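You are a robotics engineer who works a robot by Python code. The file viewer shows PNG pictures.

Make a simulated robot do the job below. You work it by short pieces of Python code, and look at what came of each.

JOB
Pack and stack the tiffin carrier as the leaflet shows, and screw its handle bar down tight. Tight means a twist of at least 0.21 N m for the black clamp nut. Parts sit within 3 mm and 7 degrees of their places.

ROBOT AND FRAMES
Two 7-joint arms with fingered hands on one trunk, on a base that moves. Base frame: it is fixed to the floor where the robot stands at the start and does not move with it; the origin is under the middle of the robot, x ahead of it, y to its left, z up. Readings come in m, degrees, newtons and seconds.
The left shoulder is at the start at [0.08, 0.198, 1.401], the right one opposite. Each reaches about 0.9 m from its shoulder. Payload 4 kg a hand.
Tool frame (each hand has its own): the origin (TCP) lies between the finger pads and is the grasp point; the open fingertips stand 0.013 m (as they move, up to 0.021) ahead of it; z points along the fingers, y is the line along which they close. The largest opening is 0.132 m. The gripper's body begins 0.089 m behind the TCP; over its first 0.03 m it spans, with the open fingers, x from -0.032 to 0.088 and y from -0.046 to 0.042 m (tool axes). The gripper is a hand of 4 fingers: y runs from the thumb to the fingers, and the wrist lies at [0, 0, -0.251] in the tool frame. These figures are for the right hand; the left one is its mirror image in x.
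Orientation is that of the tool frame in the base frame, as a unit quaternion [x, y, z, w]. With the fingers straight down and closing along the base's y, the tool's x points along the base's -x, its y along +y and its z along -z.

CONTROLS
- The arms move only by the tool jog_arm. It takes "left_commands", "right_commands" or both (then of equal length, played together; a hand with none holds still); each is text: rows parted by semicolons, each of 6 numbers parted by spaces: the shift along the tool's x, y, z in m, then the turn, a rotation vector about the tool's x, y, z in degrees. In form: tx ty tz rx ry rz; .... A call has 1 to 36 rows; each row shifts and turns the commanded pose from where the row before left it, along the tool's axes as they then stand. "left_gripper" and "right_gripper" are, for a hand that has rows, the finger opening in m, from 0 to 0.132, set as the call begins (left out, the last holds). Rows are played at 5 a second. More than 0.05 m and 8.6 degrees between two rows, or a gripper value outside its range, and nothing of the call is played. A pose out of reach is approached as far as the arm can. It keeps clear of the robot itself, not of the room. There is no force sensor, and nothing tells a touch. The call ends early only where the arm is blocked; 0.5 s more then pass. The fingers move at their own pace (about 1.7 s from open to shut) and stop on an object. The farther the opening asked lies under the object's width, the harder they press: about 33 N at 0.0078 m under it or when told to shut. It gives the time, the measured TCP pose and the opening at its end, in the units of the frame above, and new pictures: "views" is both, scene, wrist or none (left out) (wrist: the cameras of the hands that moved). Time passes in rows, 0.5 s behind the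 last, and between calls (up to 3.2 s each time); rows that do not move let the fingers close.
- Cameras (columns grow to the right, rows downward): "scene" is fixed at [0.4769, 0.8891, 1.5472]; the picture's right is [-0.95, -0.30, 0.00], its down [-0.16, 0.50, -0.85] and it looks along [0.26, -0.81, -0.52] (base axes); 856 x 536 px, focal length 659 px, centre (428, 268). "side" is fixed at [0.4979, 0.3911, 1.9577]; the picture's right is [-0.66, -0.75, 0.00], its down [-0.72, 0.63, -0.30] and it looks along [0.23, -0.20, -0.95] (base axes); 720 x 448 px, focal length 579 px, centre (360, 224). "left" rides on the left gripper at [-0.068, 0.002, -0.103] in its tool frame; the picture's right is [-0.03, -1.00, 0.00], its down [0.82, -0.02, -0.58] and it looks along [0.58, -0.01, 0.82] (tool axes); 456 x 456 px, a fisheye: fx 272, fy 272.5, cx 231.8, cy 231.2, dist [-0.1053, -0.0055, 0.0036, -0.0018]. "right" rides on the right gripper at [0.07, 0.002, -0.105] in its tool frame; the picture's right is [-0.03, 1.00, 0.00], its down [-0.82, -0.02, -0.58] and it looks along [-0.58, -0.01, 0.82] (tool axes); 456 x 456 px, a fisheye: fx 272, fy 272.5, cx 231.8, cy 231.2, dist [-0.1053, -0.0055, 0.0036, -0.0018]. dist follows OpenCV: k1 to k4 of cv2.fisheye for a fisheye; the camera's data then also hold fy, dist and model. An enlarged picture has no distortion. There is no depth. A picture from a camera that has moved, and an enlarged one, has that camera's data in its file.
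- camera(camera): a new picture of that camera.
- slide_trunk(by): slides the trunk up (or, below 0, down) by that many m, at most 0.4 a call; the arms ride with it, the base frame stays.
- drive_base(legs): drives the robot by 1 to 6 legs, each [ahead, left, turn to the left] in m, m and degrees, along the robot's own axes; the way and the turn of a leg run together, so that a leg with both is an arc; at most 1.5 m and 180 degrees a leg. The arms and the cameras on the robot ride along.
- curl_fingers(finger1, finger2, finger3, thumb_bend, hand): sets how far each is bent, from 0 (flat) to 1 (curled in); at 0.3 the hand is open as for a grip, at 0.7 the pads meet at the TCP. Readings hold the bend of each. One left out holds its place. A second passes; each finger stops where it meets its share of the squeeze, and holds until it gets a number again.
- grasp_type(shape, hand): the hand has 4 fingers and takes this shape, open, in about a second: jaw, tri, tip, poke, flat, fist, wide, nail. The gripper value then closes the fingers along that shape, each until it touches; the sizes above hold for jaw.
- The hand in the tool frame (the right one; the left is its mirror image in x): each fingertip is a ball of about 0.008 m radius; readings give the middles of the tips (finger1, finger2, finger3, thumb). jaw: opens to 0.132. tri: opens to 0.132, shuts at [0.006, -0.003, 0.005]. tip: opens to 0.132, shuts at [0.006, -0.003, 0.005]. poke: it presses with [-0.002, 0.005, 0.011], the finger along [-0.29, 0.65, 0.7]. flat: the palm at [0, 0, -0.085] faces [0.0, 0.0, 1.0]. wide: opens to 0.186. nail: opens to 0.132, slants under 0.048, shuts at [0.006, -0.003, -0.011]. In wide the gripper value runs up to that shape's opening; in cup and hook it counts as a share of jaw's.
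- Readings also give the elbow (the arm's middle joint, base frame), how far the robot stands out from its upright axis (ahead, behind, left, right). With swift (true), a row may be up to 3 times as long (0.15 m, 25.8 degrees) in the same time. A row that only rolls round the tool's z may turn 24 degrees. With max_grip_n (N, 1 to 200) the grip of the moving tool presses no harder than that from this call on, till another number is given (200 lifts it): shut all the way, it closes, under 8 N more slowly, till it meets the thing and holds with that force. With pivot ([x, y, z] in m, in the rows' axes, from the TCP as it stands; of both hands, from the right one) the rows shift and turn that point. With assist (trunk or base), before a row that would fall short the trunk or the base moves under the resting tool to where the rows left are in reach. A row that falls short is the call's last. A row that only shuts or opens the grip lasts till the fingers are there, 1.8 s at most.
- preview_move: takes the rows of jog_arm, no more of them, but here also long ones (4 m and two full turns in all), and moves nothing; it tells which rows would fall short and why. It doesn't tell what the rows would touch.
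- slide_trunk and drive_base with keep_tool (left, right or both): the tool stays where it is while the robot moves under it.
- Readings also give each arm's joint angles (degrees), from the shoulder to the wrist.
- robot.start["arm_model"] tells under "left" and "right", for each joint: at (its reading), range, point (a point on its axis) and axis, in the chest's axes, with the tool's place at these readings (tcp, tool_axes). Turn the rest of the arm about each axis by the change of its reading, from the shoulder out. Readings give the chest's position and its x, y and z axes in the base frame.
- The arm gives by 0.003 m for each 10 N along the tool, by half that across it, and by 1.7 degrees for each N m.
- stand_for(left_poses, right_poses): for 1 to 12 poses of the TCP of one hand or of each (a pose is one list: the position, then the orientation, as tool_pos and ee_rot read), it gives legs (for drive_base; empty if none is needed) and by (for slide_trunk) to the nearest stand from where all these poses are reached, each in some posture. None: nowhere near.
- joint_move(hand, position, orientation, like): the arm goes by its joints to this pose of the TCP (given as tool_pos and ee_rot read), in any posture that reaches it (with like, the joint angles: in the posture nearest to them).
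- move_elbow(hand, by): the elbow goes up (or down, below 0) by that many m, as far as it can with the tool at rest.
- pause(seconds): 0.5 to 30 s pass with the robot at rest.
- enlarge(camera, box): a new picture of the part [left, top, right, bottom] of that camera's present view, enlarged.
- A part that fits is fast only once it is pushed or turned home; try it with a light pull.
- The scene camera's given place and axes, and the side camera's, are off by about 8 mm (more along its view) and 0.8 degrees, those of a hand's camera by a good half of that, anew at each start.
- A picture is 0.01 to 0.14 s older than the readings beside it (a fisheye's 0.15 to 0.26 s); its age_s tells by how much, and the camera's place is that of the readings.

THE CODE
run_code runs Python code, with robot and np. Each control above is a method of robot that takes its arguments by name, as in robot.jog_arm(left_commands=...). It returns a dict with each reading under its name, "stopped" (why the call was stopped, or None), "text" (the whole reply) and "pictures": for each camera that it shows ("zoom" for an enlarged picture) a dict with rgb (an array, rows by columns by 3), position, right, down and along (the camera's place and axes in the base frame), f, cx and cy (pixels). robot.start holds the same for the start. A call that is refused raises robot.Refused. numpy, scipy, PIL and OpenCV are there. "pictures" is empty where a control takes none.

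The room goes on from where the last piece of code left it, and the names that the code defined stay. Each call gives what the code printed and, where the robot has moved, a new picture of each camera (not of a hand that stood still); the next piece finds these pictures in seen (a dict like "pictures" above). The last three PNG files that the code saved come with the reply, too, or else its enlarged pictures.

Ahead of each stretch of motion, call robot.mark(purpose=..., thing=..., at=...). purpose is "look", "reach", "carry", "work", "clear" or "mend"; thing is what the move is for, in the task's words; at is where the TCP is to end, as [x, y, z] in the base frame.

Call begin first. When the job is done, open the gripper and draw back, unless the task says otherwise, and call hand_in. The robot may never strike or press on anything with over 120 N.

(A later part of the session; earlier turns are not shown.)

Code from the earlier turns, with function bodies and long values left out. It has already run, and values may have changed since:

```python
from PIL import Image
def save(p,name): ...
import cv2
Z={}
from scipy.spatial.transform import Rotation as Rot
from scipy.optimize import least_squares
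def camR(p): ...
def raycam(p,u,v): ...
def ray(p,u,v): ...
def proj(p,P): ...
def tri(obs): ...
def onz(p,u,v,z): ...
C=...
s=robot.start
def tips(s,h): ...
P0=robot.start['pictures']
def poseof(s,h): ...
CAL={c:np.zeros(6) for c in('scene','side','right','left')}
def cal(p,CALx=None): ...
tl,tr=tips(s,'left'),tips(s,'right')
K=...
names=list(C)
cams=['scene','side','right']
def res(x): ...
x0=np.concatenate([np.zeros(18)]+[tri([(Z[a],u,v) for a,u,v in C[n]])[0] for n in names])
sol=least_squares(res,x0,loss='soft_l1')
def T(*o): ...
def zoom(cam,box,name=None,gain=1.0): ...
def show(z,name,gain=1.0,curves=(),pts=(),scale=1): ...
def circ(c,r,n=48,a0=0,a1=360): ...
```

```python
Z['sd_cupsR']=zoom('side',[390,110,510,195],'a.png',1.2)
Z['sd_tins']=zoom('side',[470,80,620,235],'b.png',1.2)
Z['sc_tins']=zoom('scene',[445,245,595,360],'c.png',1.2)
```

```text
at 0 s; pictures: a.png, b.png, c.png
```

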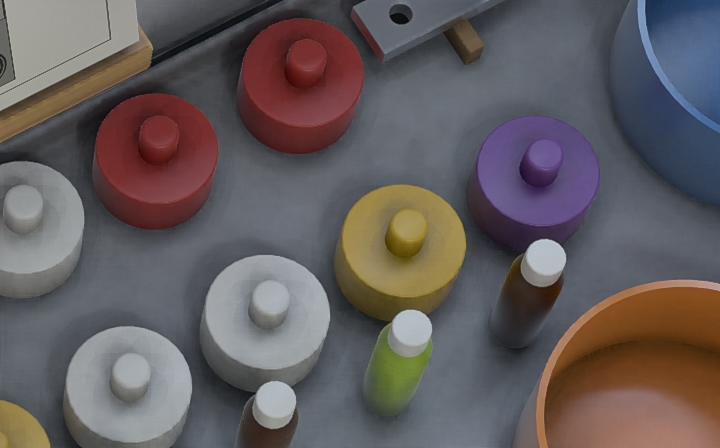

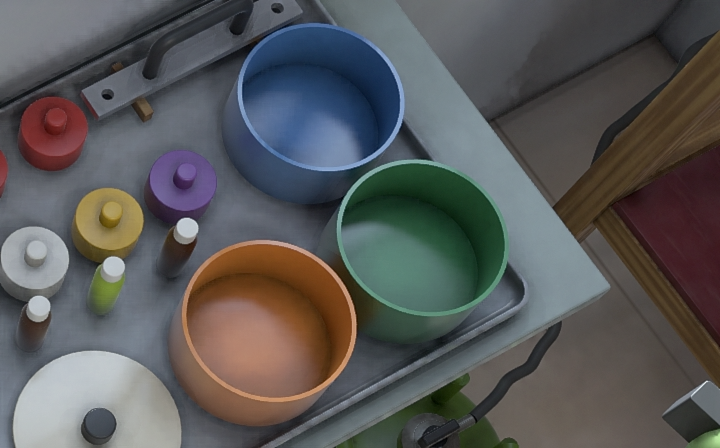

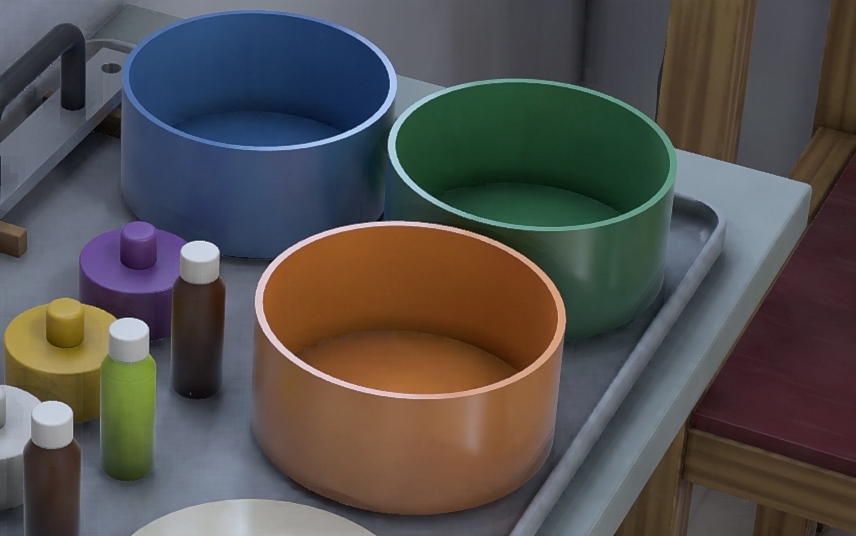

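```python
from scipy.ndimage import map_coordinates, gaussian_filter
def _img(z):
    if '_g' not in z:
        a=np.sqrt(z['rgb'].astype(np.float32)/255.)*255
        z['_g']=np.stack([gaussian_filter(a[...,i],0.7) for i in range(3)],-1)
    return z['_g']
def edges(z,P,Tn,w,q=None,minst=1.5,pol=0):
    """P: 3D points, Tn: 3D tangents. returns idx, edge pts, normals, strength"""
    q=q or cal(z); uv=proj(q,P); t=proj(q,P+1e-4*Tn)-uv; t/=np.linalg.norm(t,axis=1,keepdims=True)+1e-12
    n=np.stack([t[:,1],-t[:,0]],1); g=_img(z); H,W=g.shape[:2]
    ss=np.arange(-w-1,w+1.01,0.5)
    ok=(uv[:,0]>w+2)&(uv[:,0]<W-w-2)&(uv[:,1]>w+2)&(uv[:,1]<H-w-2)
    prof=0
    for tt in(-1.5,0,1.5):
        xy=uv[:,None,:]+ss[None,:,None]*n[:,None,:]+tt*t[:,None,:]-0.5
        prof=prof+np.stack([map_coordinates(g[...,c],[xy[...,1],xy[...,0]],order=1,mode='nearest') for c in range(3)],-1)/3
    d=prof[:,2:]-prof[:,:-2]; m=np.linalg.norm(d,axis=-1); sm=ss[1:-1]
    if pol: m=m*(np.sign(d.sum(-1))==pol)
    k=np.argmax((m*np.exp(-0.5*(sm/(w*0.9))**2))[:,1:-1],1)+1; i=np.arange(len(P))
    a,b,c=m[i,k-1],m[i,k],m[i,k+1]; den=a-2*b+c
    off=sm[k]+0.5*np.clip(np.where(den<-1e-6,0.5*(a-c)/np.where(den<-1e-6,den,-1),0),-1,1)
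    ok&=(b>minst)
    return i[ok],(uv+off[:,None]*n)[ok],n[ok],b[ok]
def arcang(z,c,side,n):
    d=cal(z)['position']-np.array(c); a=np.arctan2(d[1],d[0])
    if side=='all': return np.linspace(0,2*np.pi,n,endpoint=False)
    if side=='near': return a+np.radians(np.linspace(-75,75,n//2))
    if side=='far': return a+np.pi+np.radians(np.linspace(-80,80,n//2))
    return a+np.radians(np.linspace(side[0],side[1],n//2))
def cpts(c,r,ang): return np.array(c)+r*np.stack([np.cos(ang),np.sin(ang),0*ang],1), np.stack([-np.sin(ang),np.cos(ang),0*ang],1)
C2={'purple1':[('sd_cupsL',151,147),('sc_cupsL',133,243)],'white3':[('sd_cupsL',287,73),('sc_cupsL',255,123)],
'yellow1':[('sd_cupsL',252.5,314.5),('sc_cupsL',379,336)],'white1':[('sd_cupsL',395,241.5),('sc_cupsL',499,207)],
'white2':[('sd_cupsL',534,168),('sc_cupsL',612,89)],'yellow2':[('sd_cupsR',408,228),('sc_tins',65,308)],
'red1':[('sd_cupsR',159,133),('sc_cupsL',371,14)],'red2':[('sd_cupsR',306,57),('sc_bar',100,346)],'purple2':[('sd_cupsR',544,157),('sc_tins',139,232)],
'gb1':[('sd_cupsL',401,342),('sc_cupsL',590,236)],'bb1':[('sd_cupsL',539.5,269.5),('sc_cupsL',699,116)],'gb2':[('sd_cupsR',411.5,329),('sc_tins',128,329)],'bb2':[('sd_cupsR',545,258),('sc_tins',200,251)]}
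PT=dict(zip(names,sol.x[18:].reshape(-1,3)))
for k,o in C2.items():
    PT[k],e=T(*o); print(k,PT[k],e)
def zat(z,u,v,xy,near=0):
    o,d=ray(cal(z),u,v); t=(np.array(xy)-o[:2])@d[:2]/(d[:2]@d[:2])-near/np.linalg.norm(d[:2]); return o[2]+t*d[2]
def wid(z,px,P):
    q=cal(z); return px*((P-q['position'])@q['along'])/q['f']
z=Z['sc_cupsL']
print('cup dia',wid(z,170,PT['white3']),'knob',wid(z,53,PT['white3']),'bottle',wid(z,76,PT['gb1']),'cap',wid(z,57,PT['gb1']),'rod',wid(z,61,PT['rodR']),'stud',wid(z,36,PT['rodR']))
print('cup top z',zat(z,258,164,PT['white3'][:2]),'cup bottom',zat(z,262,280,PT['white3'][:2],.0225),'bottle bottom',zat(z,594,444,PT['gb1'][:2],.0095),'cap bottom',zat(z,590,283,PT['gb1'][:2],.007),'shoulder',zat(z,320,319,PT['rodR'][:2]),'thread end',zat(z,318,300,PT['rodR'][:2],.004))
z=Z['sc_tins']
print('tin dia',wid(z,311,PT['orange']),wid(z,297,PT['orange']),'bottom',zat(z,403,515,PT['orange'][:2],.06),'floor',zat(z,404,331,PT['orange'][:2],-.057))
z=Z['sc_nuts']
print('nut dia',wid(z,103,PT['nut1']),'hole',wid(z,35,PT['nut1']),'bottom',zat(z,268,418,PT['nut1'][:2],.0135),'lid dia',wid(z,418,PT['lidk']),'knob',wid(z,82,PT['lidk']),'lid top',zat(z,570,227,PT['lidk'][:2],.0115))
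z=Z['sc_frame']
print('sock',wid(z,78,PT['sockB']),wid(z,65,PT['sockB']),'plate',zat(z,483,279,PT['rodR'][:2],.0068))
```

```text
purple1 [0.8872 0.0763 0.8324] [0.1, 0.1]
white3 [0.8755 0.0139 0.8322] [0.1, 0.1]
yellow1 [0.807  0.0929 0.8315] [0.3, 0.3]
white1 [0.7933 0.0304 0.8321] [0.3, 0.3]
white2 [ 0.7798 -0.0322  0.8325] [0.1, 0.1]
yellow2 [ 0.7659 -0.0943  0.834 ] [0.1, 0.1]
red1 [ 0.8631 -0.049   0.8313] [0.2, 0.2]
red2 [ 0.8483 -0.1163  0.8335] [0.1, 0.1]
purple2 [ 0.7523 -0.1573  0.8336] [0.0, 0.0]
gb1 [0.7548 0.0643 0.8564] [0.1, 0.1]
bb1 [0.7416 0.0044 0.8571] [0.2, 0.2]
gb2 [ 0.7288 -0.0555  0.8575] [0.2, 0.2]
bb2 [ 0.7157 -0.115   0.8582] [0.0, 0.0]
cup dia 0.050034589959168985 knob 0.015599019222564448 bottle 0.02075730302330447 cap 0.015567977267478354 rod 0.01302542820845226 stud 0.0076871379590865785
cup top z 0.8170729235256148 cup bottom 0.7914788090614058 bottle bottom 0.790273549507422 cap bottom 0.8457514666937297 shoulder 0.9844902531775868 thread end 0.993045266702707
tin dia 0.12280861371300876 0.11728025168091191 bottom 0.7946494052773546 floor 0.7992751130254816
nut dia 0.028371467649878617 hole 0.009640789978114093 bottom 0.792992641552796 lid dia 0.12089410257113702 knob 0.02371606796850056 lid top 0.7984188506207732
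sock 0.028393804712490624 0.023661503927075517 plate 0.7943735189000855
at 0 s; pictures: none, as the robot has not moved
```

```python
M=dict(ztray=0.792,cup_r=0.0248,cup_z=0.817,knob_r=0.0078,knob_z=0.8325,cap_r=0.0077,cap_z=0.8572,cap_zb=0.8457,bot_r=0.0103,
 tin_ro=0.0613,tin_ri=0.0586,tin_z=0.8508,tin_zb=0.7946,tin_zf=0.799,nut_r=0.0138,nut_z=0.8031,nut_ri=0.0048,lid_r=0.0604,lid_z=0.798,lidk_r=0.0118,lidk_z=0.8134,
 sock_ro=0.0142,sock_ri=0.0118,sock_z=0.812,ring_ro=0.064,ring_ri=0.0615,ring_z=0.797,rod_r=0.0066,rod_zs=0.9845,stud_r=0.003,stud_z=1.0087,hole_r=0.0047,bar_z=0.8118,
 fx=0.7487,fy=0.3388,fa=np.radians(1.0),rod_d=0.078,sock_a=0.0505,sock_b=0.0735)
CUPS=['purple1','white3','yellow1','white1','white2','yellow2','red1','red2','purple2'];BOTS=['gb1','bb1','gb2','bb2'];TINS=['green','orange','blue']
for k in CUPS+BOTS+TINS+['nut1','nut2','lidk','hole1','hole2']: M[k+'_x'],M[k+'_y']=PT[k][:2]
for c in CAL:
    for i in range(6): M[f'{c}{i}']=CAL[c][i]
def fpt(m,a,b,z): 
    c,s_=np.cos(m['fa']),np.sin(m['fa']); return np.array([m['fx']+c*a-s_*b,m['fy']+s_*a+c*b,z])
def ob(k,zk,rk): return lambda m:(np.array([m[k+'_x'],m[k+'_y'],m[zk]]),m[rk])
def fr(sa,sb,ak,bk,zk,rk): return lambda m:(fpt(m,sa*m[ak],sb*m[bk],m[zk]),m[rk])
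FE={}
for k in CUPS: FE[k+'.top']=(ob(k,'cup_z','cup_r'),'far',0); FE[k+'.bot']=(ob(k,'ztray','cup_r'),'near',0)
for k in BOTS: FE[k+'.cap']=(ob(k,'cap_z','cap_r'),'far',0); FE[k+'.capb']=(ob(k,'cap_zb','cap_r'),'near',0)
for k in TINS: FE[k+'.ro']=(ob(k,'tin_z','tin_ro'),'all',1); FE[k+'.ri']=(ob(k,'tin_z','tin_ri'),'all',-1)
for k in('nut1','nut2'): FE[k+'.top']=(ob(k,'nut_z','nut_r'),'far',0); FE[k+'.hole']=(ob(k,'nut_z','nut_ri'),'all',0)
FE['lidk.rim']=(ob('lidk','lid_z','lid_r'),'far',0);FE['lidk.top']=(ob('lidk','lidk_z','lidk_r'),'far',0);FE['lidk.b']=(ob('lidk','lid_z','lidk_r'),'near',0)
for k in('hole1','hole2'): FE[k+'.h']=(ob(k,'bar_z','hole_r'),'all',0)
for n,sa,sb in(('A',1,-1),('B',-1,-1),('C',1,1),('D',-1,1)):
    FE[f'sock{n}.ro']=(fr(sa,sb,'sock_a','sock_b','sock_z','sock_ro'),'all',1);FE[f'sock{n}.ri']=(fr(sa,sb,'sock_a','sock_b','sock_z','sock_ri'),'all',-1)
for n,sb in(('R',-1),('L',1)):
    FE[f'rod{n}.sh']=(fr(0,sb,'sock_a','rod_d','rod_zs','rod_r'),(-120,120),1);FE[f'rod{n}.top']=(fr(0,sb,'sock_a','rod_d','stud_z','stud_r'),'all',1)
FE['ring.ro']=(fr(0,0,'sock_a','sock_b','ring_z','ring_ro'),'all',0);FE['ring.ri']=(fr(0,0,'sock_a','sock_b','ring_z','ring_ri'),'all',0)
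def calof(m): return {c:np.array([m[f'{c}{i}'] for i in range(6)]) for c in CAL}
def curves(z,keys,m=None):
    m=m or M; out=[]
    for k in keys:
        c,r=FE[k][0](m); out.append(cpts(c,r,arcang(z,c,FE[k][1],40))[0])
    return out
show(Z['side_frame'],'a.png',1.2,curves(Z['side_frame'],FE))
show(Z['sc_frame'],'b.png',1.2,curves(Z['sc_frame'],FE))
show(Z['sc_cupsL'],'c.png',1.2,curves(Z['sc_cupsL'],FE))
```

```text
at 0 s; pictures: a.png, b.png, c.png
```

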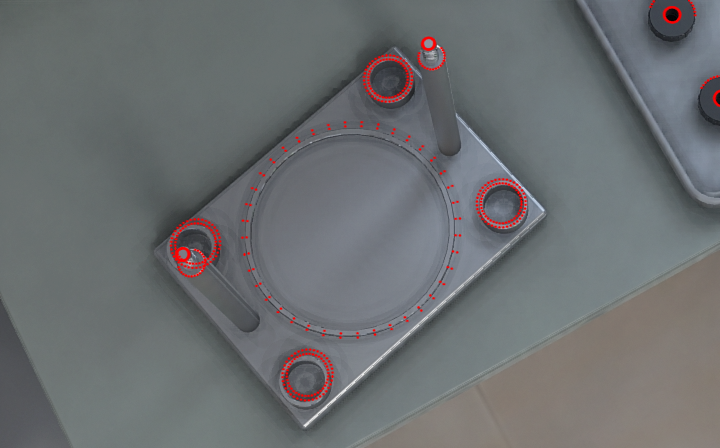

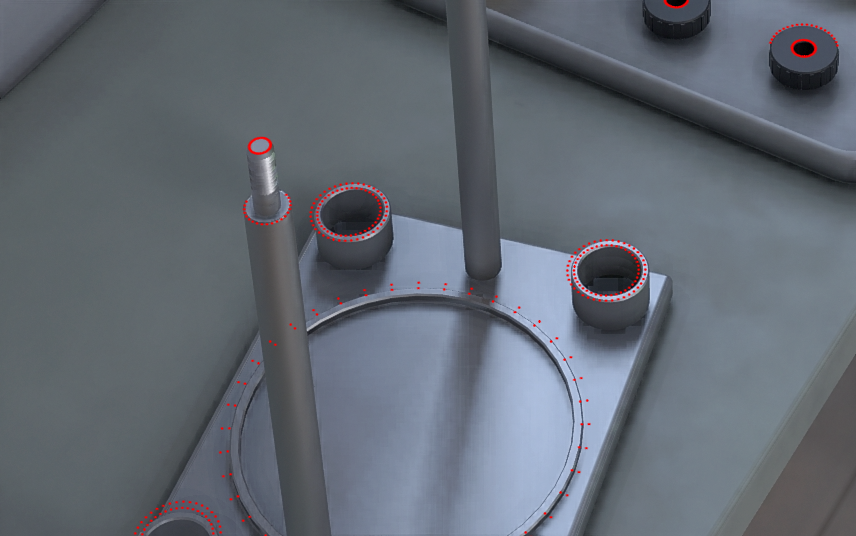

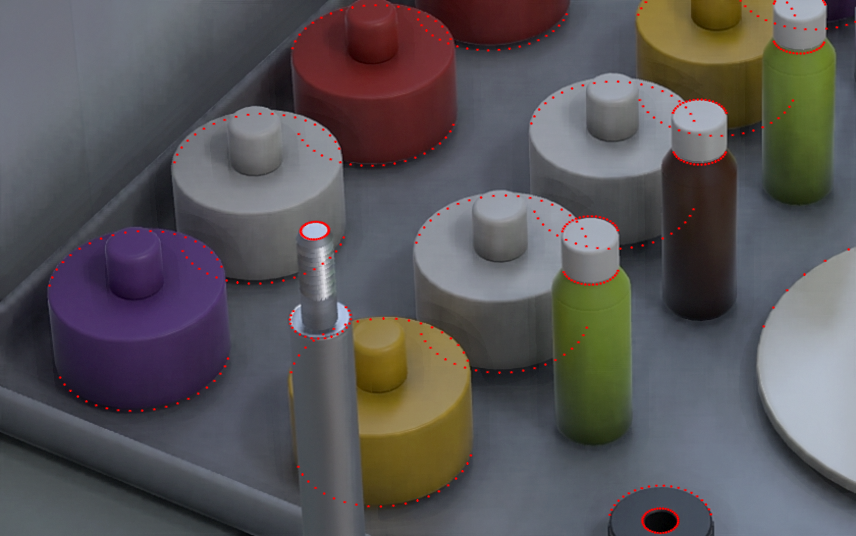

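```python
M['sock_b']=0.075;M['fy']=0.3395;M['ring_ro']=0.062;M['ring_ri']=0.059
VIEWS={k:list(FE) for k in['side_frame','sc_frame','sc_rods','sc_nuts','sd_bar','sd_nuts','sc_bar','sd_cupsL','sc_cupsL','sd_cupsR','sd_tins','sc_tins']}
def gather(views,w,m):
    obs=[]; cx=calof(m)
    for a,keys in views.items():
        z=Z[a]; q=cal(z,cx)
        for k in keys:
            c,r=FE[k][0](m); rpx=r*q['f']/np.linalg.norm(c-q['position']); ang=arcang(z,c,FE[k][1],int(np.clip(rpx*0.8,20,80)))
            if (c-q['position'])@q['along']<0.02: continue
            i,e,n,st=edges(z,*cpts(c,r,ang),w,q,pol=FE[k][2])
            if len(i)>=5: obs.append((a,k,ang[i],e,n))
    return obs
def fit(views,free,ws=(5,3,2.5),extra=None,m=None,verbose=True,sg=0.7):
    m=dict(m or M)
    for w in ws:
        obs=gather(views,w,m); x0=np.array([m[k] for k in free])
        def f(x,raw=False):
            mm=dict(m); mm.update(zip(free,x)); cx=calof(mm); Q={a:cal(Z[a],cx) for a in views}; r=[]
            for a,k,ang,e,n in obs:
                c,rr=FE[k][0](mm); r.append(((proj(Q[a],cpts(c,rr,ang)[0])-e)*n).sum(1))
            if raw: return r
            r=np.concatenate(r)/sg; r=np.sign(r)*np.sqrt(np.log1p(r**2))*0.5
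            ex=extra(mm) if extra else []
            return np.concatenate([r,ex,(x-x0)/0.02])
        so=least_squares(f,x0,x_scale=0.001,diff_step=None,max_nfev=15); m.update(zip(free,so.x))
    r=f(so.x,True); allr=np.concatenate(r)
    if verbose: print('n',len(allr),'median',np.median(np.abs(allr)).round(2),'inl',(np.abs(allr)<1).mean().round(2))
    return m,[(o[0],o[1],len(x),float(np.median(np.abs(x)))) for o,x in zip(obs,r)]
def prior(mm,cams=('scene','side','right','left')):
    cx=calof(mm); r=[]
    for c in cams:
        k=0.55 if c in('right','left') else 1
        r+=list(cx[c][:3]/(np.array([.005,.005,.008])*k))+list(cx[c][3:]/(np.radians(.6)*k))
    return r
KP=[]
def extra0(mm):
    cx=calof(mm); r=prior(mm)
    for a,u,v,P in K: r+=list((proj(cal(Z[a],cx),P)[0]-(u,v))/4)
    for k,zk,u,v in[('nut1','nut_z',360,215),('nut2','nut_z',376,187),('lidk','lidk_z',304,191),('gb1','cap_z',333,261),('orange','tin_z',210,197)]:
        r+=list((proj(cal(Z['r0'],cx),[mm[k+'_x'],mm[k+'_y'],mm[zk]])[0]-(u,v))/1.0)
    return np.array(r)
import time;t0=time.time()
free=[k for k in M if k not in('knob_r','knob_z','bot_r','tin_zb','tin_zf') and not k.startswith('left')]
m,rep=fit(VIEWS,free,extra=extra0)
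print(time.time()-t0); print({k:round(float(v),4) for k,v in m.items()})
M.update(m);CAL.update(calof(M))
show(Z['side_frame'],'a.png',1.2,curves(Z['side_frame'],FE))
show(Z['sc_frame'],'b.png',1.2,curves(Z['sc_frame'],FE))
show(Z['sc_tins'],'c.png',1.2,curves(Z['sc_tins'],FE))
```

```text
n 5025 median 0.14 inl 0.92
123.44467544555664
{'ztray': 0.7898, 'cup_r': 0.0252, 'cup_z': 0.8144, 'knob_r': 0.0078, 'knob_z': 0.8325, 'cap_r': 0.0079, 'cap_z': 0.8542, 'cap_zb': 0.8437, 'bot_r': 0.0103, 'tin_ro': 0.0613, 'tin_ri': 0.0581, 'tin_z': 0.8469, 'tin_zb': 0.7946, 'tin_zf': 0.799, 'nut_r': 0.0139, 'nut_z': 0.8, 'nut_ri': 0.0043, 'lid_r': 0.0609, 'lid_z': 0.7944, 'lidk_r': 0.0116, 'lidk_z': 0.8097, 'sock_ro': 0.0139, 'sock_ri': 0.0119, 'sock_z': 0.8097, 'ring_ro': 0.061, 'ring_ri': 0.0585, 'ring_z': 0.7971, 'rod_r': 0.0065, 'rod_zs': 0.9861, 'stud_r': 0.003, 'stud_z': 1.0099, 'hole_r': 0.0048, 'bar_z': 0.8063, 'fx': 0.7493, 'fy': 0.3386, 'fa': 0.0154, 'rod_d': 0.0776, 'sock_a': 0.0508, 'sock_b': 0.0756, 'purple1_x': 0.89, 'purple1_y': 0.0727, 'white3_x': 0.8786, 'white3_y': 0.0098, 'yellow1_x': 0.8094, 'yellow1_y': 0.09, 'white1_x': 0.7956, 'white1_y': 0.0267, 'white2_x': 0.7819, 'white2_y': -0.0365, 'yellow2_x': 0.7682, 'yellow2_y': -0.0997, 'red1_x': 0.8651, 'red1_y': -0.0525, 'red2_x': 0.8507, 'red2_y': -0.1217, 'purple2_x': 0.7544, 'purple2_y': -0.163, 'gb1_x': 0.7564, 'gb1_y': 0.0618, 'bb1_x': 0.7433, 'bb1_y': 0.0015, 'gb2_x': 0.7303, 'gb2_y': -0.0589, 'bb2_x': 0.7171, 'bb2_y': -0.1192, 'green_x': 0.6025, 'green_y': -0.2442, 'orange_x': 0.6303, 'orange_y': -0.1159, 'blue_x': 0.7291, 'blue_y': -0.2717, 'nut1_x': 0.7219, 'nut1_y': 0.1088, 'nut2_x': 0.6635, 'nut2_y': 0.1215, 'lidk_x': 0.6586, 'lidk_y': 0.0146, 'hole1_x': 0.8459, 'hole1_y': -0.1749, 'hole2_x': 0.813, 'hole2_y':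 -0.3267, 'scene0': 0.0036, 'scene1': -0.0057, 'scene2': 0.0011, 'scene3': -0.0014, 'scene4': -0.0077, 'scene5': 0.0097, 'side0': -0.0081, 'side1': -0.0013, 'side2': 0.0064, 'side3': 0.0064, 'side4': -0.0096, 'side5': 0.0003, 'right0': -0.0047, 'right1': -0.0, 'right2': -0.0025, 'right3': 0.0002, 'right4': -0.0077, 'right5': -0.0011, 'left0': 0.0, 'left1': 0.0, 'left2': 0.0, 'left3': 0.0, 'left4': 0.0, 'left5': 0.0}
at 0 s; pictures: a.png, b.png, c.png
```

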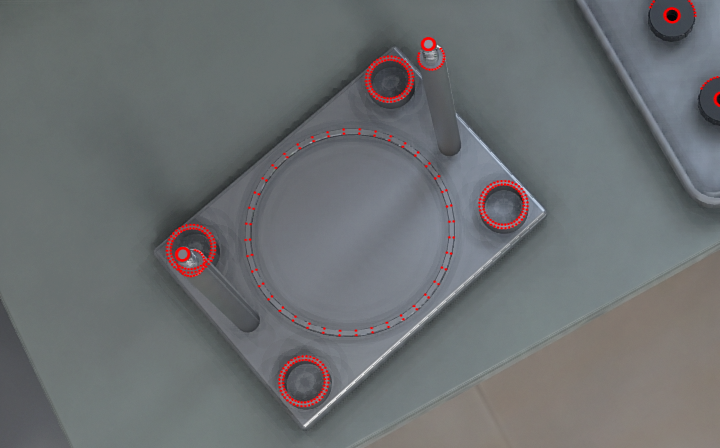

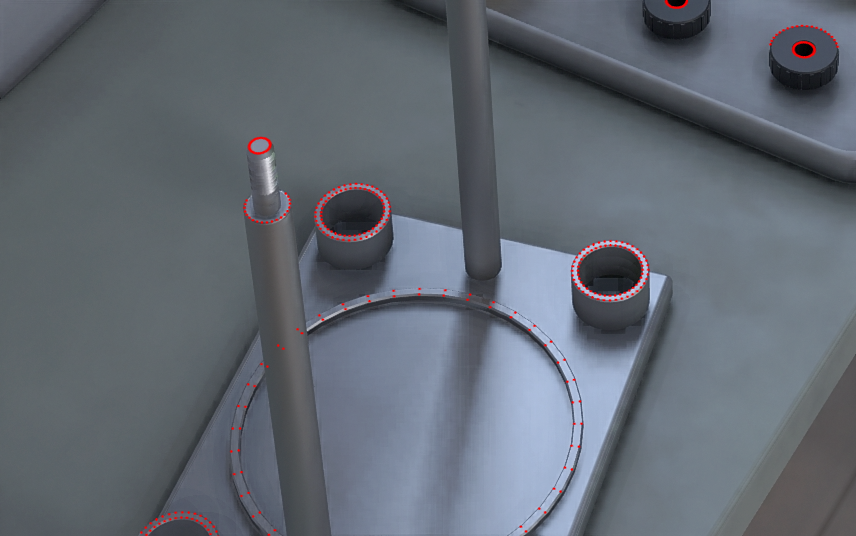

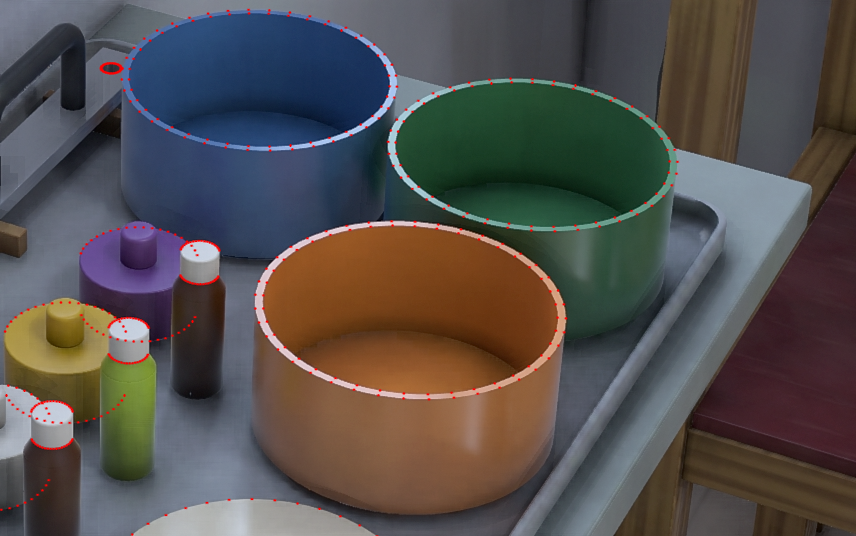

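```python
def big(z,box,name,sc=2,gain=1.5):
    im=z['rgb'][box[1]:box[3],box[0]:box[2]]
    im=np.clip(255*(im/255.0)**(1/gain),0,255).astype(np.uint8)
    Image.fromarray(cv2.resize(im,None,fx=sc,fy=sc,interpolation=cv2.INTER_CUBIC)).save(name)
Z['p4']=zoom('scene',[255,55,335,130],'a.png',1.7)
Z['p6']=zoom('scene',[130,205,210,285],'b.png',1.5)
Z['p8']=zoom('scene',[240,150,320,225],'c.png',1.5)
```

```text
at 0 s; pictures: a.png, b.png, c.png
```

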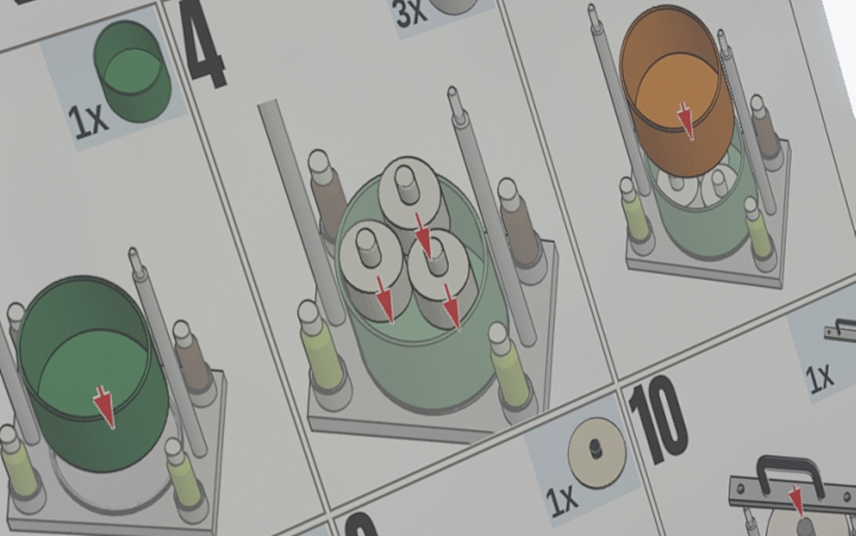

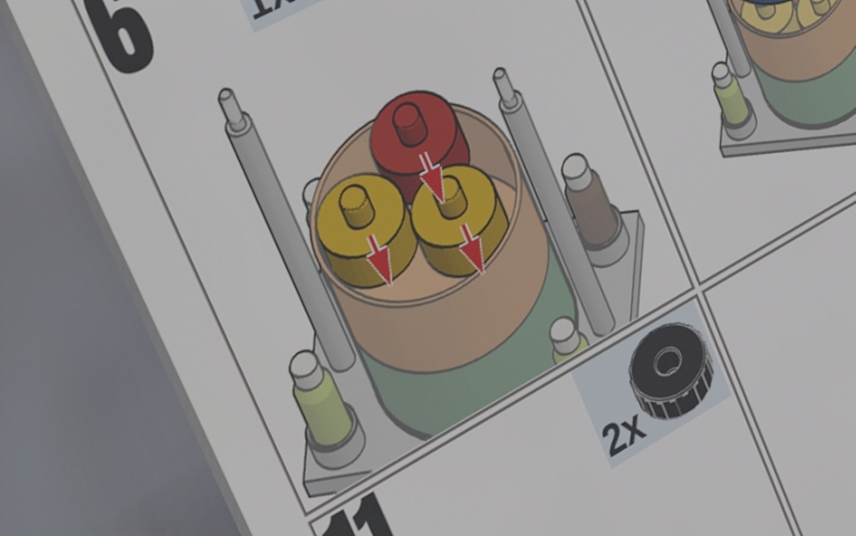

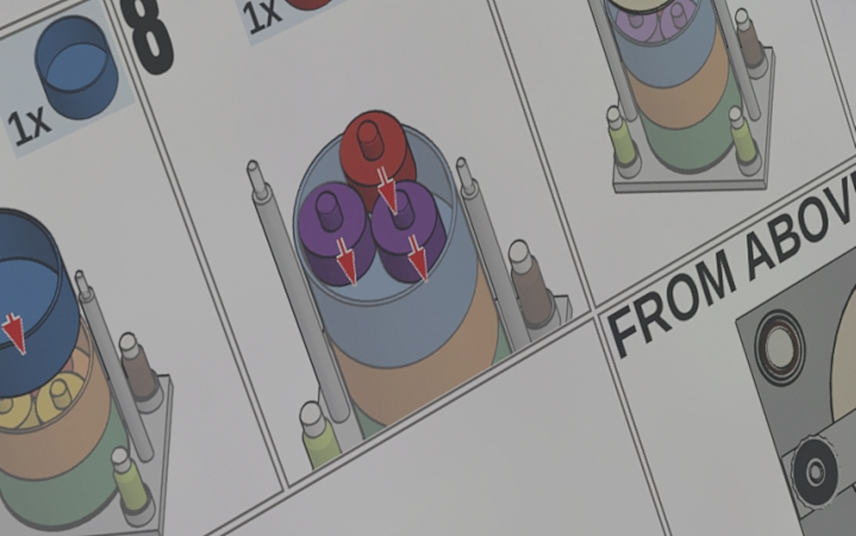

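```python
a,b=0.0508,0.0756
H=cv2.getPerspectiveTransform(np.float32([[309,311],[497,334],[318,162],[507,189]]),np.float32([[-a,b],[-a,-b],[a,b],[a,-b]]))
for pts in([[404,175],[365,237],[432,246]],[[410,192],[371,256],[439,265]]):
    q=cv2.perspectiveTransform(np.float32([pts]),H)[0]; c=q.mean(0); d=q-c
    print(c,np.hypot(*d.T),np.degrees(np.arctan2(d[:,1],d[:,0])))
# general camera for panels 6, 8: affine-free check through directions
def dlt(X,x):
    A=[]
    for (P,(u,v)) in zip(X,x):
        Ph=np.r_[P,1];A+=[np.r_[Ph,0*Ph,-u*Ph],np.r_[0*Ph,Ph,-v*Ph]]
    return np.linalg.svd(np.array(A))[2][-1].reshape(3,4)
zc=0.0645;zr=0.2155
X=[[-a,b,zc],[-a,-b,zc],[a,-b,zc],[0,.0776,zr],[0,-.0776,zr],[0,.0776,0],[0,-.0776,0]]
x=[[304,362],[562,328],[574,165],[225,93],[499,72],[343,362],[602,326]]
Pm=dlt(np.array(X)*10,np.array(x)/300)
def bp(u,v,z):
    u/=300;v/=300;A=np.array([Pm[0]-u*Pm[2],Pm[1]-v*Pm[2]]);return np.linalg.solve(A[:,:2],-(A[:,2]*z*10+A[:,3]))/10
for z in(0.11,0.12,0.13,0.14):
    q=np.array([bp(u,v,z) for u,v in[(406,113),(353,195),(447,185)]]);c=q.mean(0);d=q-c
    print(z,c,np.hypot(*d.T),np.degrees(np.arctan2(d[:,1],d[:,0])))
Z['sc_lw']=zoom('scene',[660,140,856,350],'a.png',1.2)
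Z['sd_lw']=zoom('side',[470,330,680,448],'b.png',1.2)
Z['l0']=zoom('left',[28,28,428,428],'c.png',1.2)
```

```text
[0.0197 0.0083] [0.0306 0.0311 0.0306] [  -1.0578  119.416  -119.9999]
[0.0078 0.0023] [0.0315 0.0316 0.0314] [  -0.3973  119.882  -120.184 ]
0.11 [0.0284 0.0117] [0.0305 0.0312 0.0308] [  -0.6373  119.4452 -119.4885]
0.12 [0.0207 0.0083] [0.0306 0.0313 0.0309] [  -0.6373  119.4452 -119.4885]
0.13 [0.0131 0.0049] [0.0307 0.0314 0.031 ] [  -0.6373  119.4452 -119.4885]
0.14 [0.0054 0.0015] [0.0308 0.0314 0.0311] [  -0.6373  119.4452 -119.4885]
at 0 s; pictures: a.png, b.png, c.png
```

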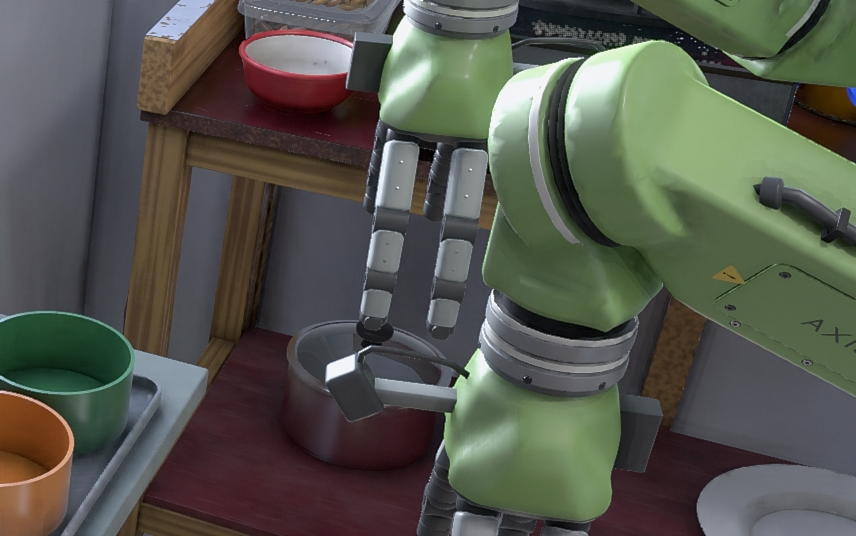

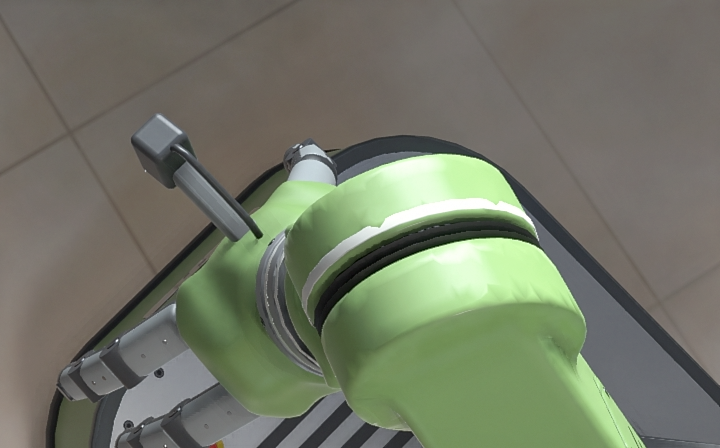

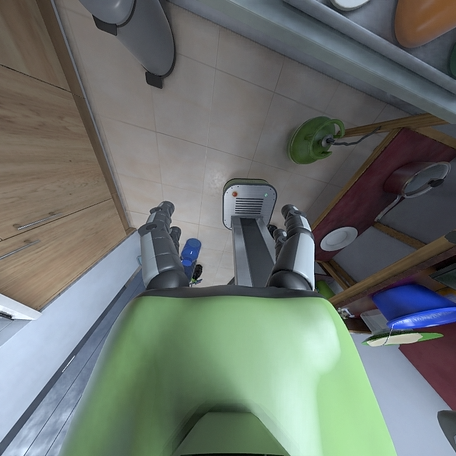

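```python
def onplane(z,u,v,n,d0):
    o,d=ray(cal(z),u,v); n=np.array(n,float); return o+d*(d0-n@o)/(n@d)
pl,Rl=poseof(s,'left');pr,Rr=poseof(s,'right')
for nm,u,v,yy in[('cam',325,107,.01),('cam',357,98,.01),('cam',385,150,.01),('cam',352,167,.01),('box',660,162,.015),('box',645,217,.015),('box',622,160,.015),('body',447,190,.02),('body',612,240,.03),('body',620,150,0),('flange',482,85,0),('flange',637,85,0),('f',455,262,.05),('f',497,265,.05),('f',443,345,.065),('f',487,349,.065),('f',424,465,.08),('f',460,468,.08)]:
    print(nm,Rl.T@(onplane(Z['sc_lh'],u,v,[0,1,0],pl[1]+yy)-pl))
for nm,u,v,yy in[('w',484,270,0),('w',490,130,0),('w',500,75,0),('w',570,56,0),('w',660,42,0),('w',700,80,0),('w',662,290,0),('w',856,165,0),('w',830,355,0)]:
    print(nm,Rl.T@(onplane(Z['sc_lw'],u,v,[0,1,0],pl[1]+yy)-pl))
print('cam corners',[Rl.T@(T(('sc_lw',a_,b_),('sd_lw',c_,d_))[0]-pl) for a_,b_,c_,d_ in[(326,385,131,137),(358,376,159,166)]])
Z['sd_ledgeR']=zoom('side',[370,80,450,135],'a.png',1.2)
Z['sc_ledgeR']=zoom('scene',[350,185,440,245],'b.png',1.2)
Z['sc_ledgeL']=zoom('scene',[95,300,235,390],'c.png',1.2)
Z['sd_ledgeL']=zoom('side',[140,200,220,255])
```

```text
cam [-0.0924  0.0097 -0.1393]
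cam [-0.0798  0.0097 -0.1463]
cam [-0.0636  0.0098 -0.1214]
cam [-0.076   0.0098 -0.1097]
box [ 0.0451  0.0147 -0.1395]
box [ 0.0461  0.0148 -0.1106]
box [ 0.0306  0.0147 -0.1377]
body [-0.0356  0.0198 -0.1118]
body [ 0.0325  0.0298 -0.106 ]
body [ 0.0323 -0.0003 -0.1334]
flange [-0.0289 -0.0003 -0.1562]
flange [ 0.0313 -0.0003 -0.1668]
f [-0.0299  0.0498 -0.0951]
f [-0.0132  0.0498 -0.0972]
f [-0.0288  0.0649 -0.0606]
f [-0.0111  0.0649 -0.0628]
f [-0.0265  0.08   -0.0035]
f [-0.0117  0.08   -0.0058]
w [-0.0349 -0.0004 -0.1907]
w [-0.0453 -0.0005 -0.2554]
w [-0.0464 -0.0006 -0.2797]
w [-0.0225 -0.0006 -0.2905]
w [ 0.008  -0.0006 -0.2998]
w [ 0.0257 -0.0006 -0.2859]
w [ 0.0349 -0.0004 -0.1922]
w [ 0.0884 -0.0005 -0.2575]
w [ 0.1035 -0.0003 -0.1723]
cam corners [array([-0.0902,  0.008 , -0.1263]), array([-0.0767,  0.0097, -0.1347])]
at 0 s; pictures: a.png, b.png, c.png
```

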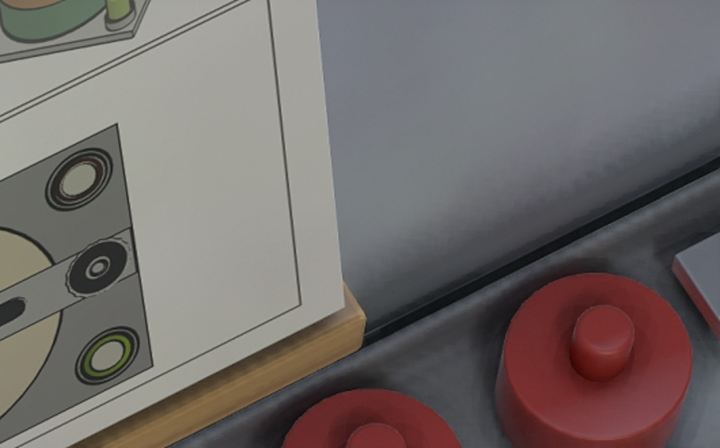

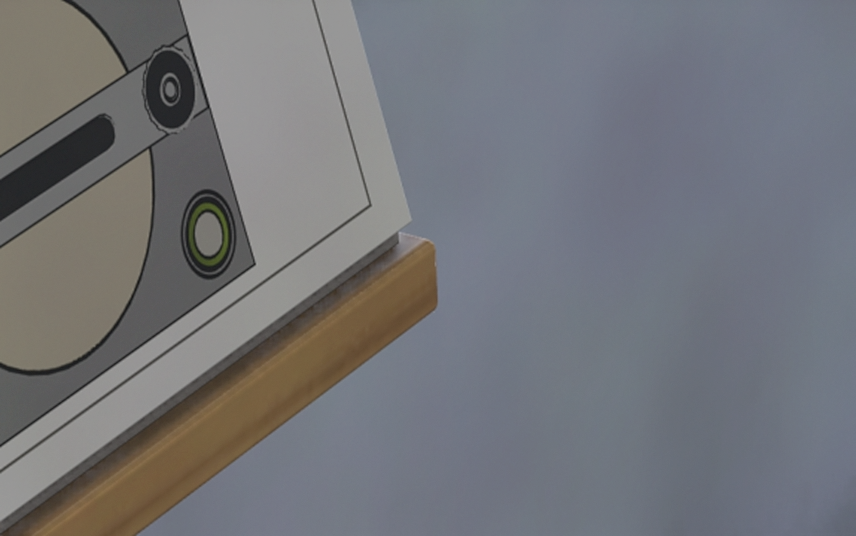

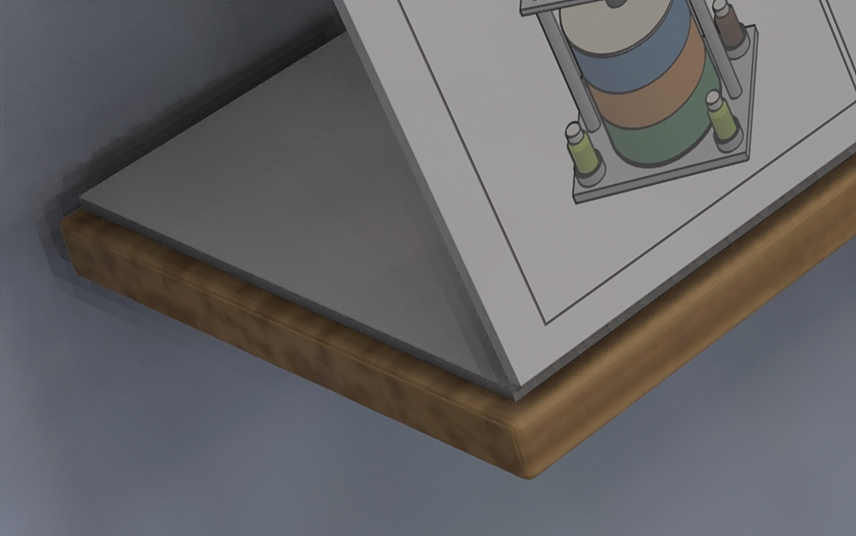

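```python
TA=np.arctan2(M['purple1_x']-M['red2_x'],M['purple1_y']-M['red2_y']); print('row angle',np.degrees(TA),np.degrees(np.arctan2(M['yellow1_x']-M['purple2_x'],M['yellow1_y']-M['purple2_y'])))
TA=np.radians(12.25); U=np.array([np.cos(TA),-np.sin(TA),0]);V=np.array([np.sin(TA),np.cos(TA),0])
uvz=lambda P:np.array([P@U,P@V,P[2]])
p1=T(('sd_ledgeR',366,316),('sc_ledgeR',434,244));p2=T(('sd_ledgeR',363,347),('sc_ledgeR',438,307));print(p1,uvz(p1[0]),p2,uvz(p2[0]))
for u,v in[(530,480),(76,272)]: print(uvz(onz(cal(Z['sc_ledgeL']),u,v,p2[0][2])))
print('table corner',uvz(T(('sd_tins',609,288),('sc_tins',810,185))[0]),'far corner',uvz(T(('side0',541,57),('sc_bar',401,36))[0]))
zt=0.784
for u,v in[(243,397),(400,323),(173,243)]: print('table',uvz(onz(cal(Z['side0']),u,v,zt)))
for u,v in[(0,335),(200,150)]: print('wall',uvz(onz(cal(Z['sc_rods']),u,v,zt)))
for u,v in[(152,265),(379,117),(140,216)]: print('sill',uvz(onplane(Z['sc_sill'],u,v,U,0.895)))
for k in CUPS+BOTS+TINS+['nut1','nut2','lidk','hole1','hole2']: print(k,uvz(np.array([M[k+'_x'],M[k+'_y'],0]))[:2])
print('rods',uvz(fpt(M,0,-M['rod_d'],0)),uvz(fpt(M,0,M['rod_d'],0)))
for u,v in[(218,140),(228,120),(275,115),(320,122),(343,160),(220,225),(240,235)]: print('base',onz(cal(Z['left0']),u,v,0.25))
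for u,v in[(437,466),(463,375),(574,164),(572,208)]: pass
for u,v in[(485,445),(500,410),(560,365),(590,357),(620,375)]: print('base side',onz(cal(Z['side0']),u,v,0.25))
print('gas',[onz(cal(Z['side0']),u,v,0.15) for u,v in[(510,255),(555,291),(598,262)]])
print('shelf', T(('scene0',575,183),('side0',617,148)))
```

```text
row angle 11.420926583933236 12.26685798358257
(array([0.8018, 0.0366, 1.0992]), [0.0, 0.0]) [0.7758 0.2059 1.0992] (array([0.8013, 0.0369, 1.0872]), [0.1, 0.1]) [0.7752 0.206  1.0872]
[0.7754 0.6328 1.0872]
[0.899  0.6329 1.0872]
table corner [ 0.5519 -0.2436  0.7824] far corner [ 0.9073 -0.251   0.7771]
table [0.549  0.6882 0.784 ]
table [0.5257 0.3504 0.784 ]
table [0.902  0.6847 0.784 ]
wall [0.9037 0.4197 0.784 ]
wall [0.9037 0.2934 0.784 ]
sill [0.895  0.0497 1.0598]
sill [ 0.895  -0.314   1.0568]
sill [0.895  0.0616 1.1014]
purple1 [0.8543 0.2599]
white3 [0.8565 0.196 ]
yellow1 [0.7718 0.2597]
white1 [0.7718 0.1949]
white2 [0.7719 0.1302]
yellow2 [0.7719 0.0655]
red1 [0.8565 0.1322]
red2 [0.8571 0.0616]
purple2 [0.7718 0.0008]
gb1 [0.7261 0.2209]
bb1 [0.726  0.1592]
gb2 [0.7261 0.0974]
bb2 [0.7261 0.0357]
green [ 0.6406 -0.1108]
orange [0.6406 0.0205]
blue [ 0.7701 -0.1108]
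nut1 [0.6824 0.2595]
nut2 [0.6226 0.2595]
lidk [0.6405 0.154 ]
hole1 [0.8638 0.0086]
hole2 [ 0.8638 -0.1468]
rods [0.678  0.4143 0.    ] [0.6427 0.5655 0.    ]
base [0.1653 0.2293 0.25  ]
base [0.2352 0.1984 0.25  ]
base [0.2605 0.0494 0.25  ]
base [ 0.254  -0.1056  0.25  ]
base [ 0.1251 -0.2138  0.25  ]
base [-0.1672  0.2211  0.25  ]
base [-0.2121  0.1435  0.25  ]
base side [0.2254 0.2048 0.25  ]
base side [0.2629 0.1085 0.25  ]
base side [ 0.2368 -0.1077  0.25  ]
base side [ 0.1957 -0.1888  0.25  ]
base side [ 0.1062 -0.2153  0.25  ]
gas [array([ 0.5615, -0.2704,  0.15  ]), array([ 0.3864, -0.2927,  0.15  ]), array([ 0.3606, -0.4647,  0.15  ])]
shelf (array([ 0.5498, -0.1878,  1.0824]), [5.4, 5.4])
at 0 s; pictures: none, as the robot has not moved
```

```python
AM=robot.start['arm_model']
def fk(h,q):
    a=AM[h]; R=np.eye(3); t=np.zeros(3); pts=[];axs=[]
    for i in range(7):
        p=R@np.array(a['point'][i])+t; ax=R@np.array(a['axis'][i]); ax/=np.linalg.norm(ax); pts.append(p);axs.append(ax)
        Ri=Rot.from_rotvec(ax*np.radians(q[i]-a['at'][i])).as_matrix(); R=Ri@R; t=Ri@(t-p)+p
    return R@np.array(a['tcp'])+t, R@np.array(a['tool_axes']).T, np.array(pts), np.array(axs)
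def ik(h,p,R,q0,chest,it=60,post=None):
    q=np.array(q0,float); lo,hi=np.array(AM[h]['range']).T; pc=p-chest
    for _ in range(it):
        pp,RR,pts,axs=fk(h,q); e=np.r_[pc-pp,0.3*Rot.from_matrix(R@RR.T).as_rotvec()]
        J=np.vstack([np.cross(axs,pp-pts).T,0.3*axs.T])
        w=np.clip(np.minimum(q-lo,hi-q)/15,0.02,1); Jw=J*w
        dq=w*(Jw.T@np.linalg.solve(Jw@Jw.T+1e-5*np.eye(6),e))
        dq=np.degrees(dq); dq*=min(1,10/(np.abs(dq).max()+1e-9)); q=np.clip(q+dq,lo,hi)
        if np.linalg.norm(e)<2e-4: break
    return q,np.linalg.norm(e),pts+chest
def Rtool(bear,tilt,camup,side=0):
    """hand leans toward bearing (deg, base frame) by tilt; camup: camera on the side away from the lean"""
    b=np.radians(bear);t=np.radians(tilt); l=np.array([np.cos(b),np.sin(b),0])
    z=-(np.cos(t)*np.array([0,0,1.])+np.sin(t)*l); x=np.cos(t)*l-np.sin(t)*np.array([0,0,1.])
    if camup: x=-x
    return np.stack([x,np.cross(z,x),z],1)@Rot.from_euler('x',side,degrees=True).as_matrix()
# handle
hp=[T(('sd_bar',234,254),('sc_bar',222,268)),T(('sd_bar',402,167),('sc_bar',332,163))]
print(hp,[uvz(p[0]) for p in hp])
z=Z['sc_bar']; print('leg dia',wid(z,32,hp[0][0]),'bar bottom',zat(z,177,369,T(('sd_bar',135,337),('sc_bar',177,353))[0][:2]))
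print([uvz(onz(cal(Z['sd_bar']),u,v,M['bar_z'])) for u,v in[(103,287),(136,338),(494,89),(528,137)]])
for u,v in[(222,165),(240,143),(270,112),(300,82),(322,70)]: print(uvz(onplane(z,u,v,U,0.8638)))
for u,v in[(245,205),(275,180),(340,148),(400,120),(420,118)]: print(uvz(onplane(Z['sd_bar'],u,v,U,0.8638)))
q0=np.array(s['right_joint angles']); 
for chest in([0.28,0.33,1.401],[0.28,0.33,1.33]):
  print(chest)
  for nm,P,b,t in[('gb1',[.756,.062,.85],170,30),('B',[.7,.262,.855],190,30),('D',[.7,.413,.855],190,30),('A',[.8,.264,.855],90,35),('C',[.8,.415,.855],-90,35),('bar',[.83,-.25,.845],168,15),('green',[.6,-.244,.84],200,0),('nutL',[.748,.416,1.01],180,0),('purple1',[.89,.073,.825],-115,28)]:
    for cu in(0,1):
        R=Rtool(b,t,cu); q=q0.copy(); q[6]=0
        q,e,pts=ik('right',np.array(P),R,q,np.array(chest),200); print(nm,cu,q.round(0),round(e,4),pts[3].round(2))
```

```text
[(array([ 0.8379, -0.2119,  0.806 ]), [0.2, 0.2]), (array([ 0.8213, -0.291 ,  0.8058]), [0.0, 0.0])] [array([ 0.8638, -0.0293,  0.806 ]), array([ 0.8643, -0.1101,  0.8058])]
leg dia 0.011206014060550664 bar bottom 0.800210555224969
[array([0.8764, 0.0245, 0.8063]), array([0.8505, 0.025 , 0.8063]), array([ 0.8762, -0.1625,  0.8063]), array([ 0.8508, -0.162 ,  0.8063])]
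[ 0.8638 -0.0301  0.8478]
[ 0.8638 -0.0427  0.85  ]
[ 0.8638 -0.0639  0.8515]
[ 0.8638 -0.0855  0.8527]
[ 0.8638 -0.1017  0.8494]
[ 0.8638 -0.0262  0.8464]
[ 0.8638 -0.038   0.8552]
[ 0.8638 -0.0681  0.8544]
[ 0.8638 -0.0964  0.8522]
[ 0.8638 -0.1078  0.8448]
[0.28, 0.33, 1.401]
gb1 0 [ 10.  -1. -20. 118. 157.  80.  67.] 0.0 [0.33 0.14 1.06]
gb1 1 [  10.   -3.  -17.  117.  157.   80. -113.] 0.0 [0.33 0.14 1.06]
B 0 [-26.  -7. -20. 124. 148.  81.  84.] 0.0 [0.3  0.1  1.07]
B 1 [-26.  -8. -18. 123. 148.  81. -96.] 0.0 [0.3  0.1  1.07]
D 0 [-50.   8. -18. 108. 134.  90. 105.] 0.0 [0.38 0.16 1.06]
D 1 [-50.   7. -16. 107. 134.  90. -75.] 0.0 [0.38 0.16 1.06]
A 0 [-32.  45. -19.  54. 108. 123. 169.] 0.0 [0.55 0.25 1.15]
A 1 [-32.  43. -15.  52. 108. 123. -11.] 0.0 [0.55 0.25 1.15]
C 0 [-19.  27. -14.  87. 164. 107. -13.] 0.0944 [0.5  0.18 1.1 ]
C 1 [-19.  26. -14.  86. 164. 107. 167.] 0.0951 [0.5  0.18 1.1 ]
bar 0 [ 42.  50. -17.  48. 164.  81.  35.] 0.0065 [ 0.55 -0.04  1.17]
bar 1 [  42.   50.  -18.   48.  164.   81. -145.] 0.0064 [ 0.55 -0.04  1.17]
green 0 [ 57.  27. -18.  87. 140. 119. -28.] 0.0 [0.43 0.01 1.09]
green 1 [  54.   31.  -26.   88.  143.  108. -172.] 0.1429 [0.44 0.02 1.09]
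nutL 0 [-36.  17.  29.  72. 106. 164.  52.] 0.0001 [0.52 0.25 1.15]
nutL 1 [ -36.   17.   29.   72.  106.  164. -128.] 0.0 [0.52 0.25 1.15]
purple1 0 [ 18.  37. -18.  70. 164. 105. -27.] 0.0705 [0.54 0.07 1.12]
purple1 1 [ 18.  36. -15.  69. 164. 105. 153.] 0.0703 [0.54 0.07 1.12]
[0.28, 0.33, 1.33]
gb1 0 [ 10.   1. -21. 131. 150.  97.  60.] 0.0 [0.34 0.14 0.99]
gb1 1 [  10.   -2.  -15.  128.  150.   97. -120.] 0.0 [0.34 0.14 0.99]
B 0 [-26.  -6. -18. 136. 141.  99.  75.] 0.0 [0.31 0.11 1.  ]
B 1 [ -26.   -9.  -13.  133.  141.   99. -105.] 0.0 [0.31 0.11 0.99]
D 0 [-50.   9. -17. 119. 127. 107.  93.] 0.0 [0.39 0.16 0.99]
D 1 [-50.   9. -15. 118. 127. 107. -87.] 0.0001 [0.39 0.16 0.99]
A 0 [-32.  40. -15.  71.  88. 148. 144.] 0.0001 [0.54 0.25 1.07]
A 1 [-32.  39. -13.  70.  88. 148. -36.] 0.0 [0.54 0.25 1.07]
C 0 [-18.  25.  -8.  91. 164. 118. -15.] 0.0565 [0.51 0.18 1.03]
C 1 [-18.  23.  -3.  87. 164. 117. 165.] 0.0592 [0.51 0.18 1.03]
bar 0 [ 42.  48. -16.  64. 157. 100.  29.] 0.0 [ 0.54 -0.03  1.09]
bar 1 [  42.   49.  -18.   65.  157.  100. -151.] 0.0 [ 0.54 -0.03  1.09]
green 0 [ 57.  26. -13.  96. 125. 141. -42.] 0.0 [0.44 0.01 1.02]
green 1 [  54.  -12.   92.    2.  150.   92. -172.] 0.1068 [0.44 0.02 1.17]
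nutL 0 [-36.   8.  65.  45. 106. 164.  52.] 0.0 [0.52 0.25 1.15]
nutL 1 [ -36.    8.   65.   45.  106.  164. -128.] 0.0 [0.52 0.25 1.15]
purple1 0 [ 19.  33.  -8.  73. 164. 116. -30.] 0.0319 [0.54 0.07 1.05]
purple1 1 [ 19.  31.  -3.  68. 164. 115. 151.] 0.0349 [0.55 0.07 1.05]
at 0 s; pictures: none, as the robot has not moved
```

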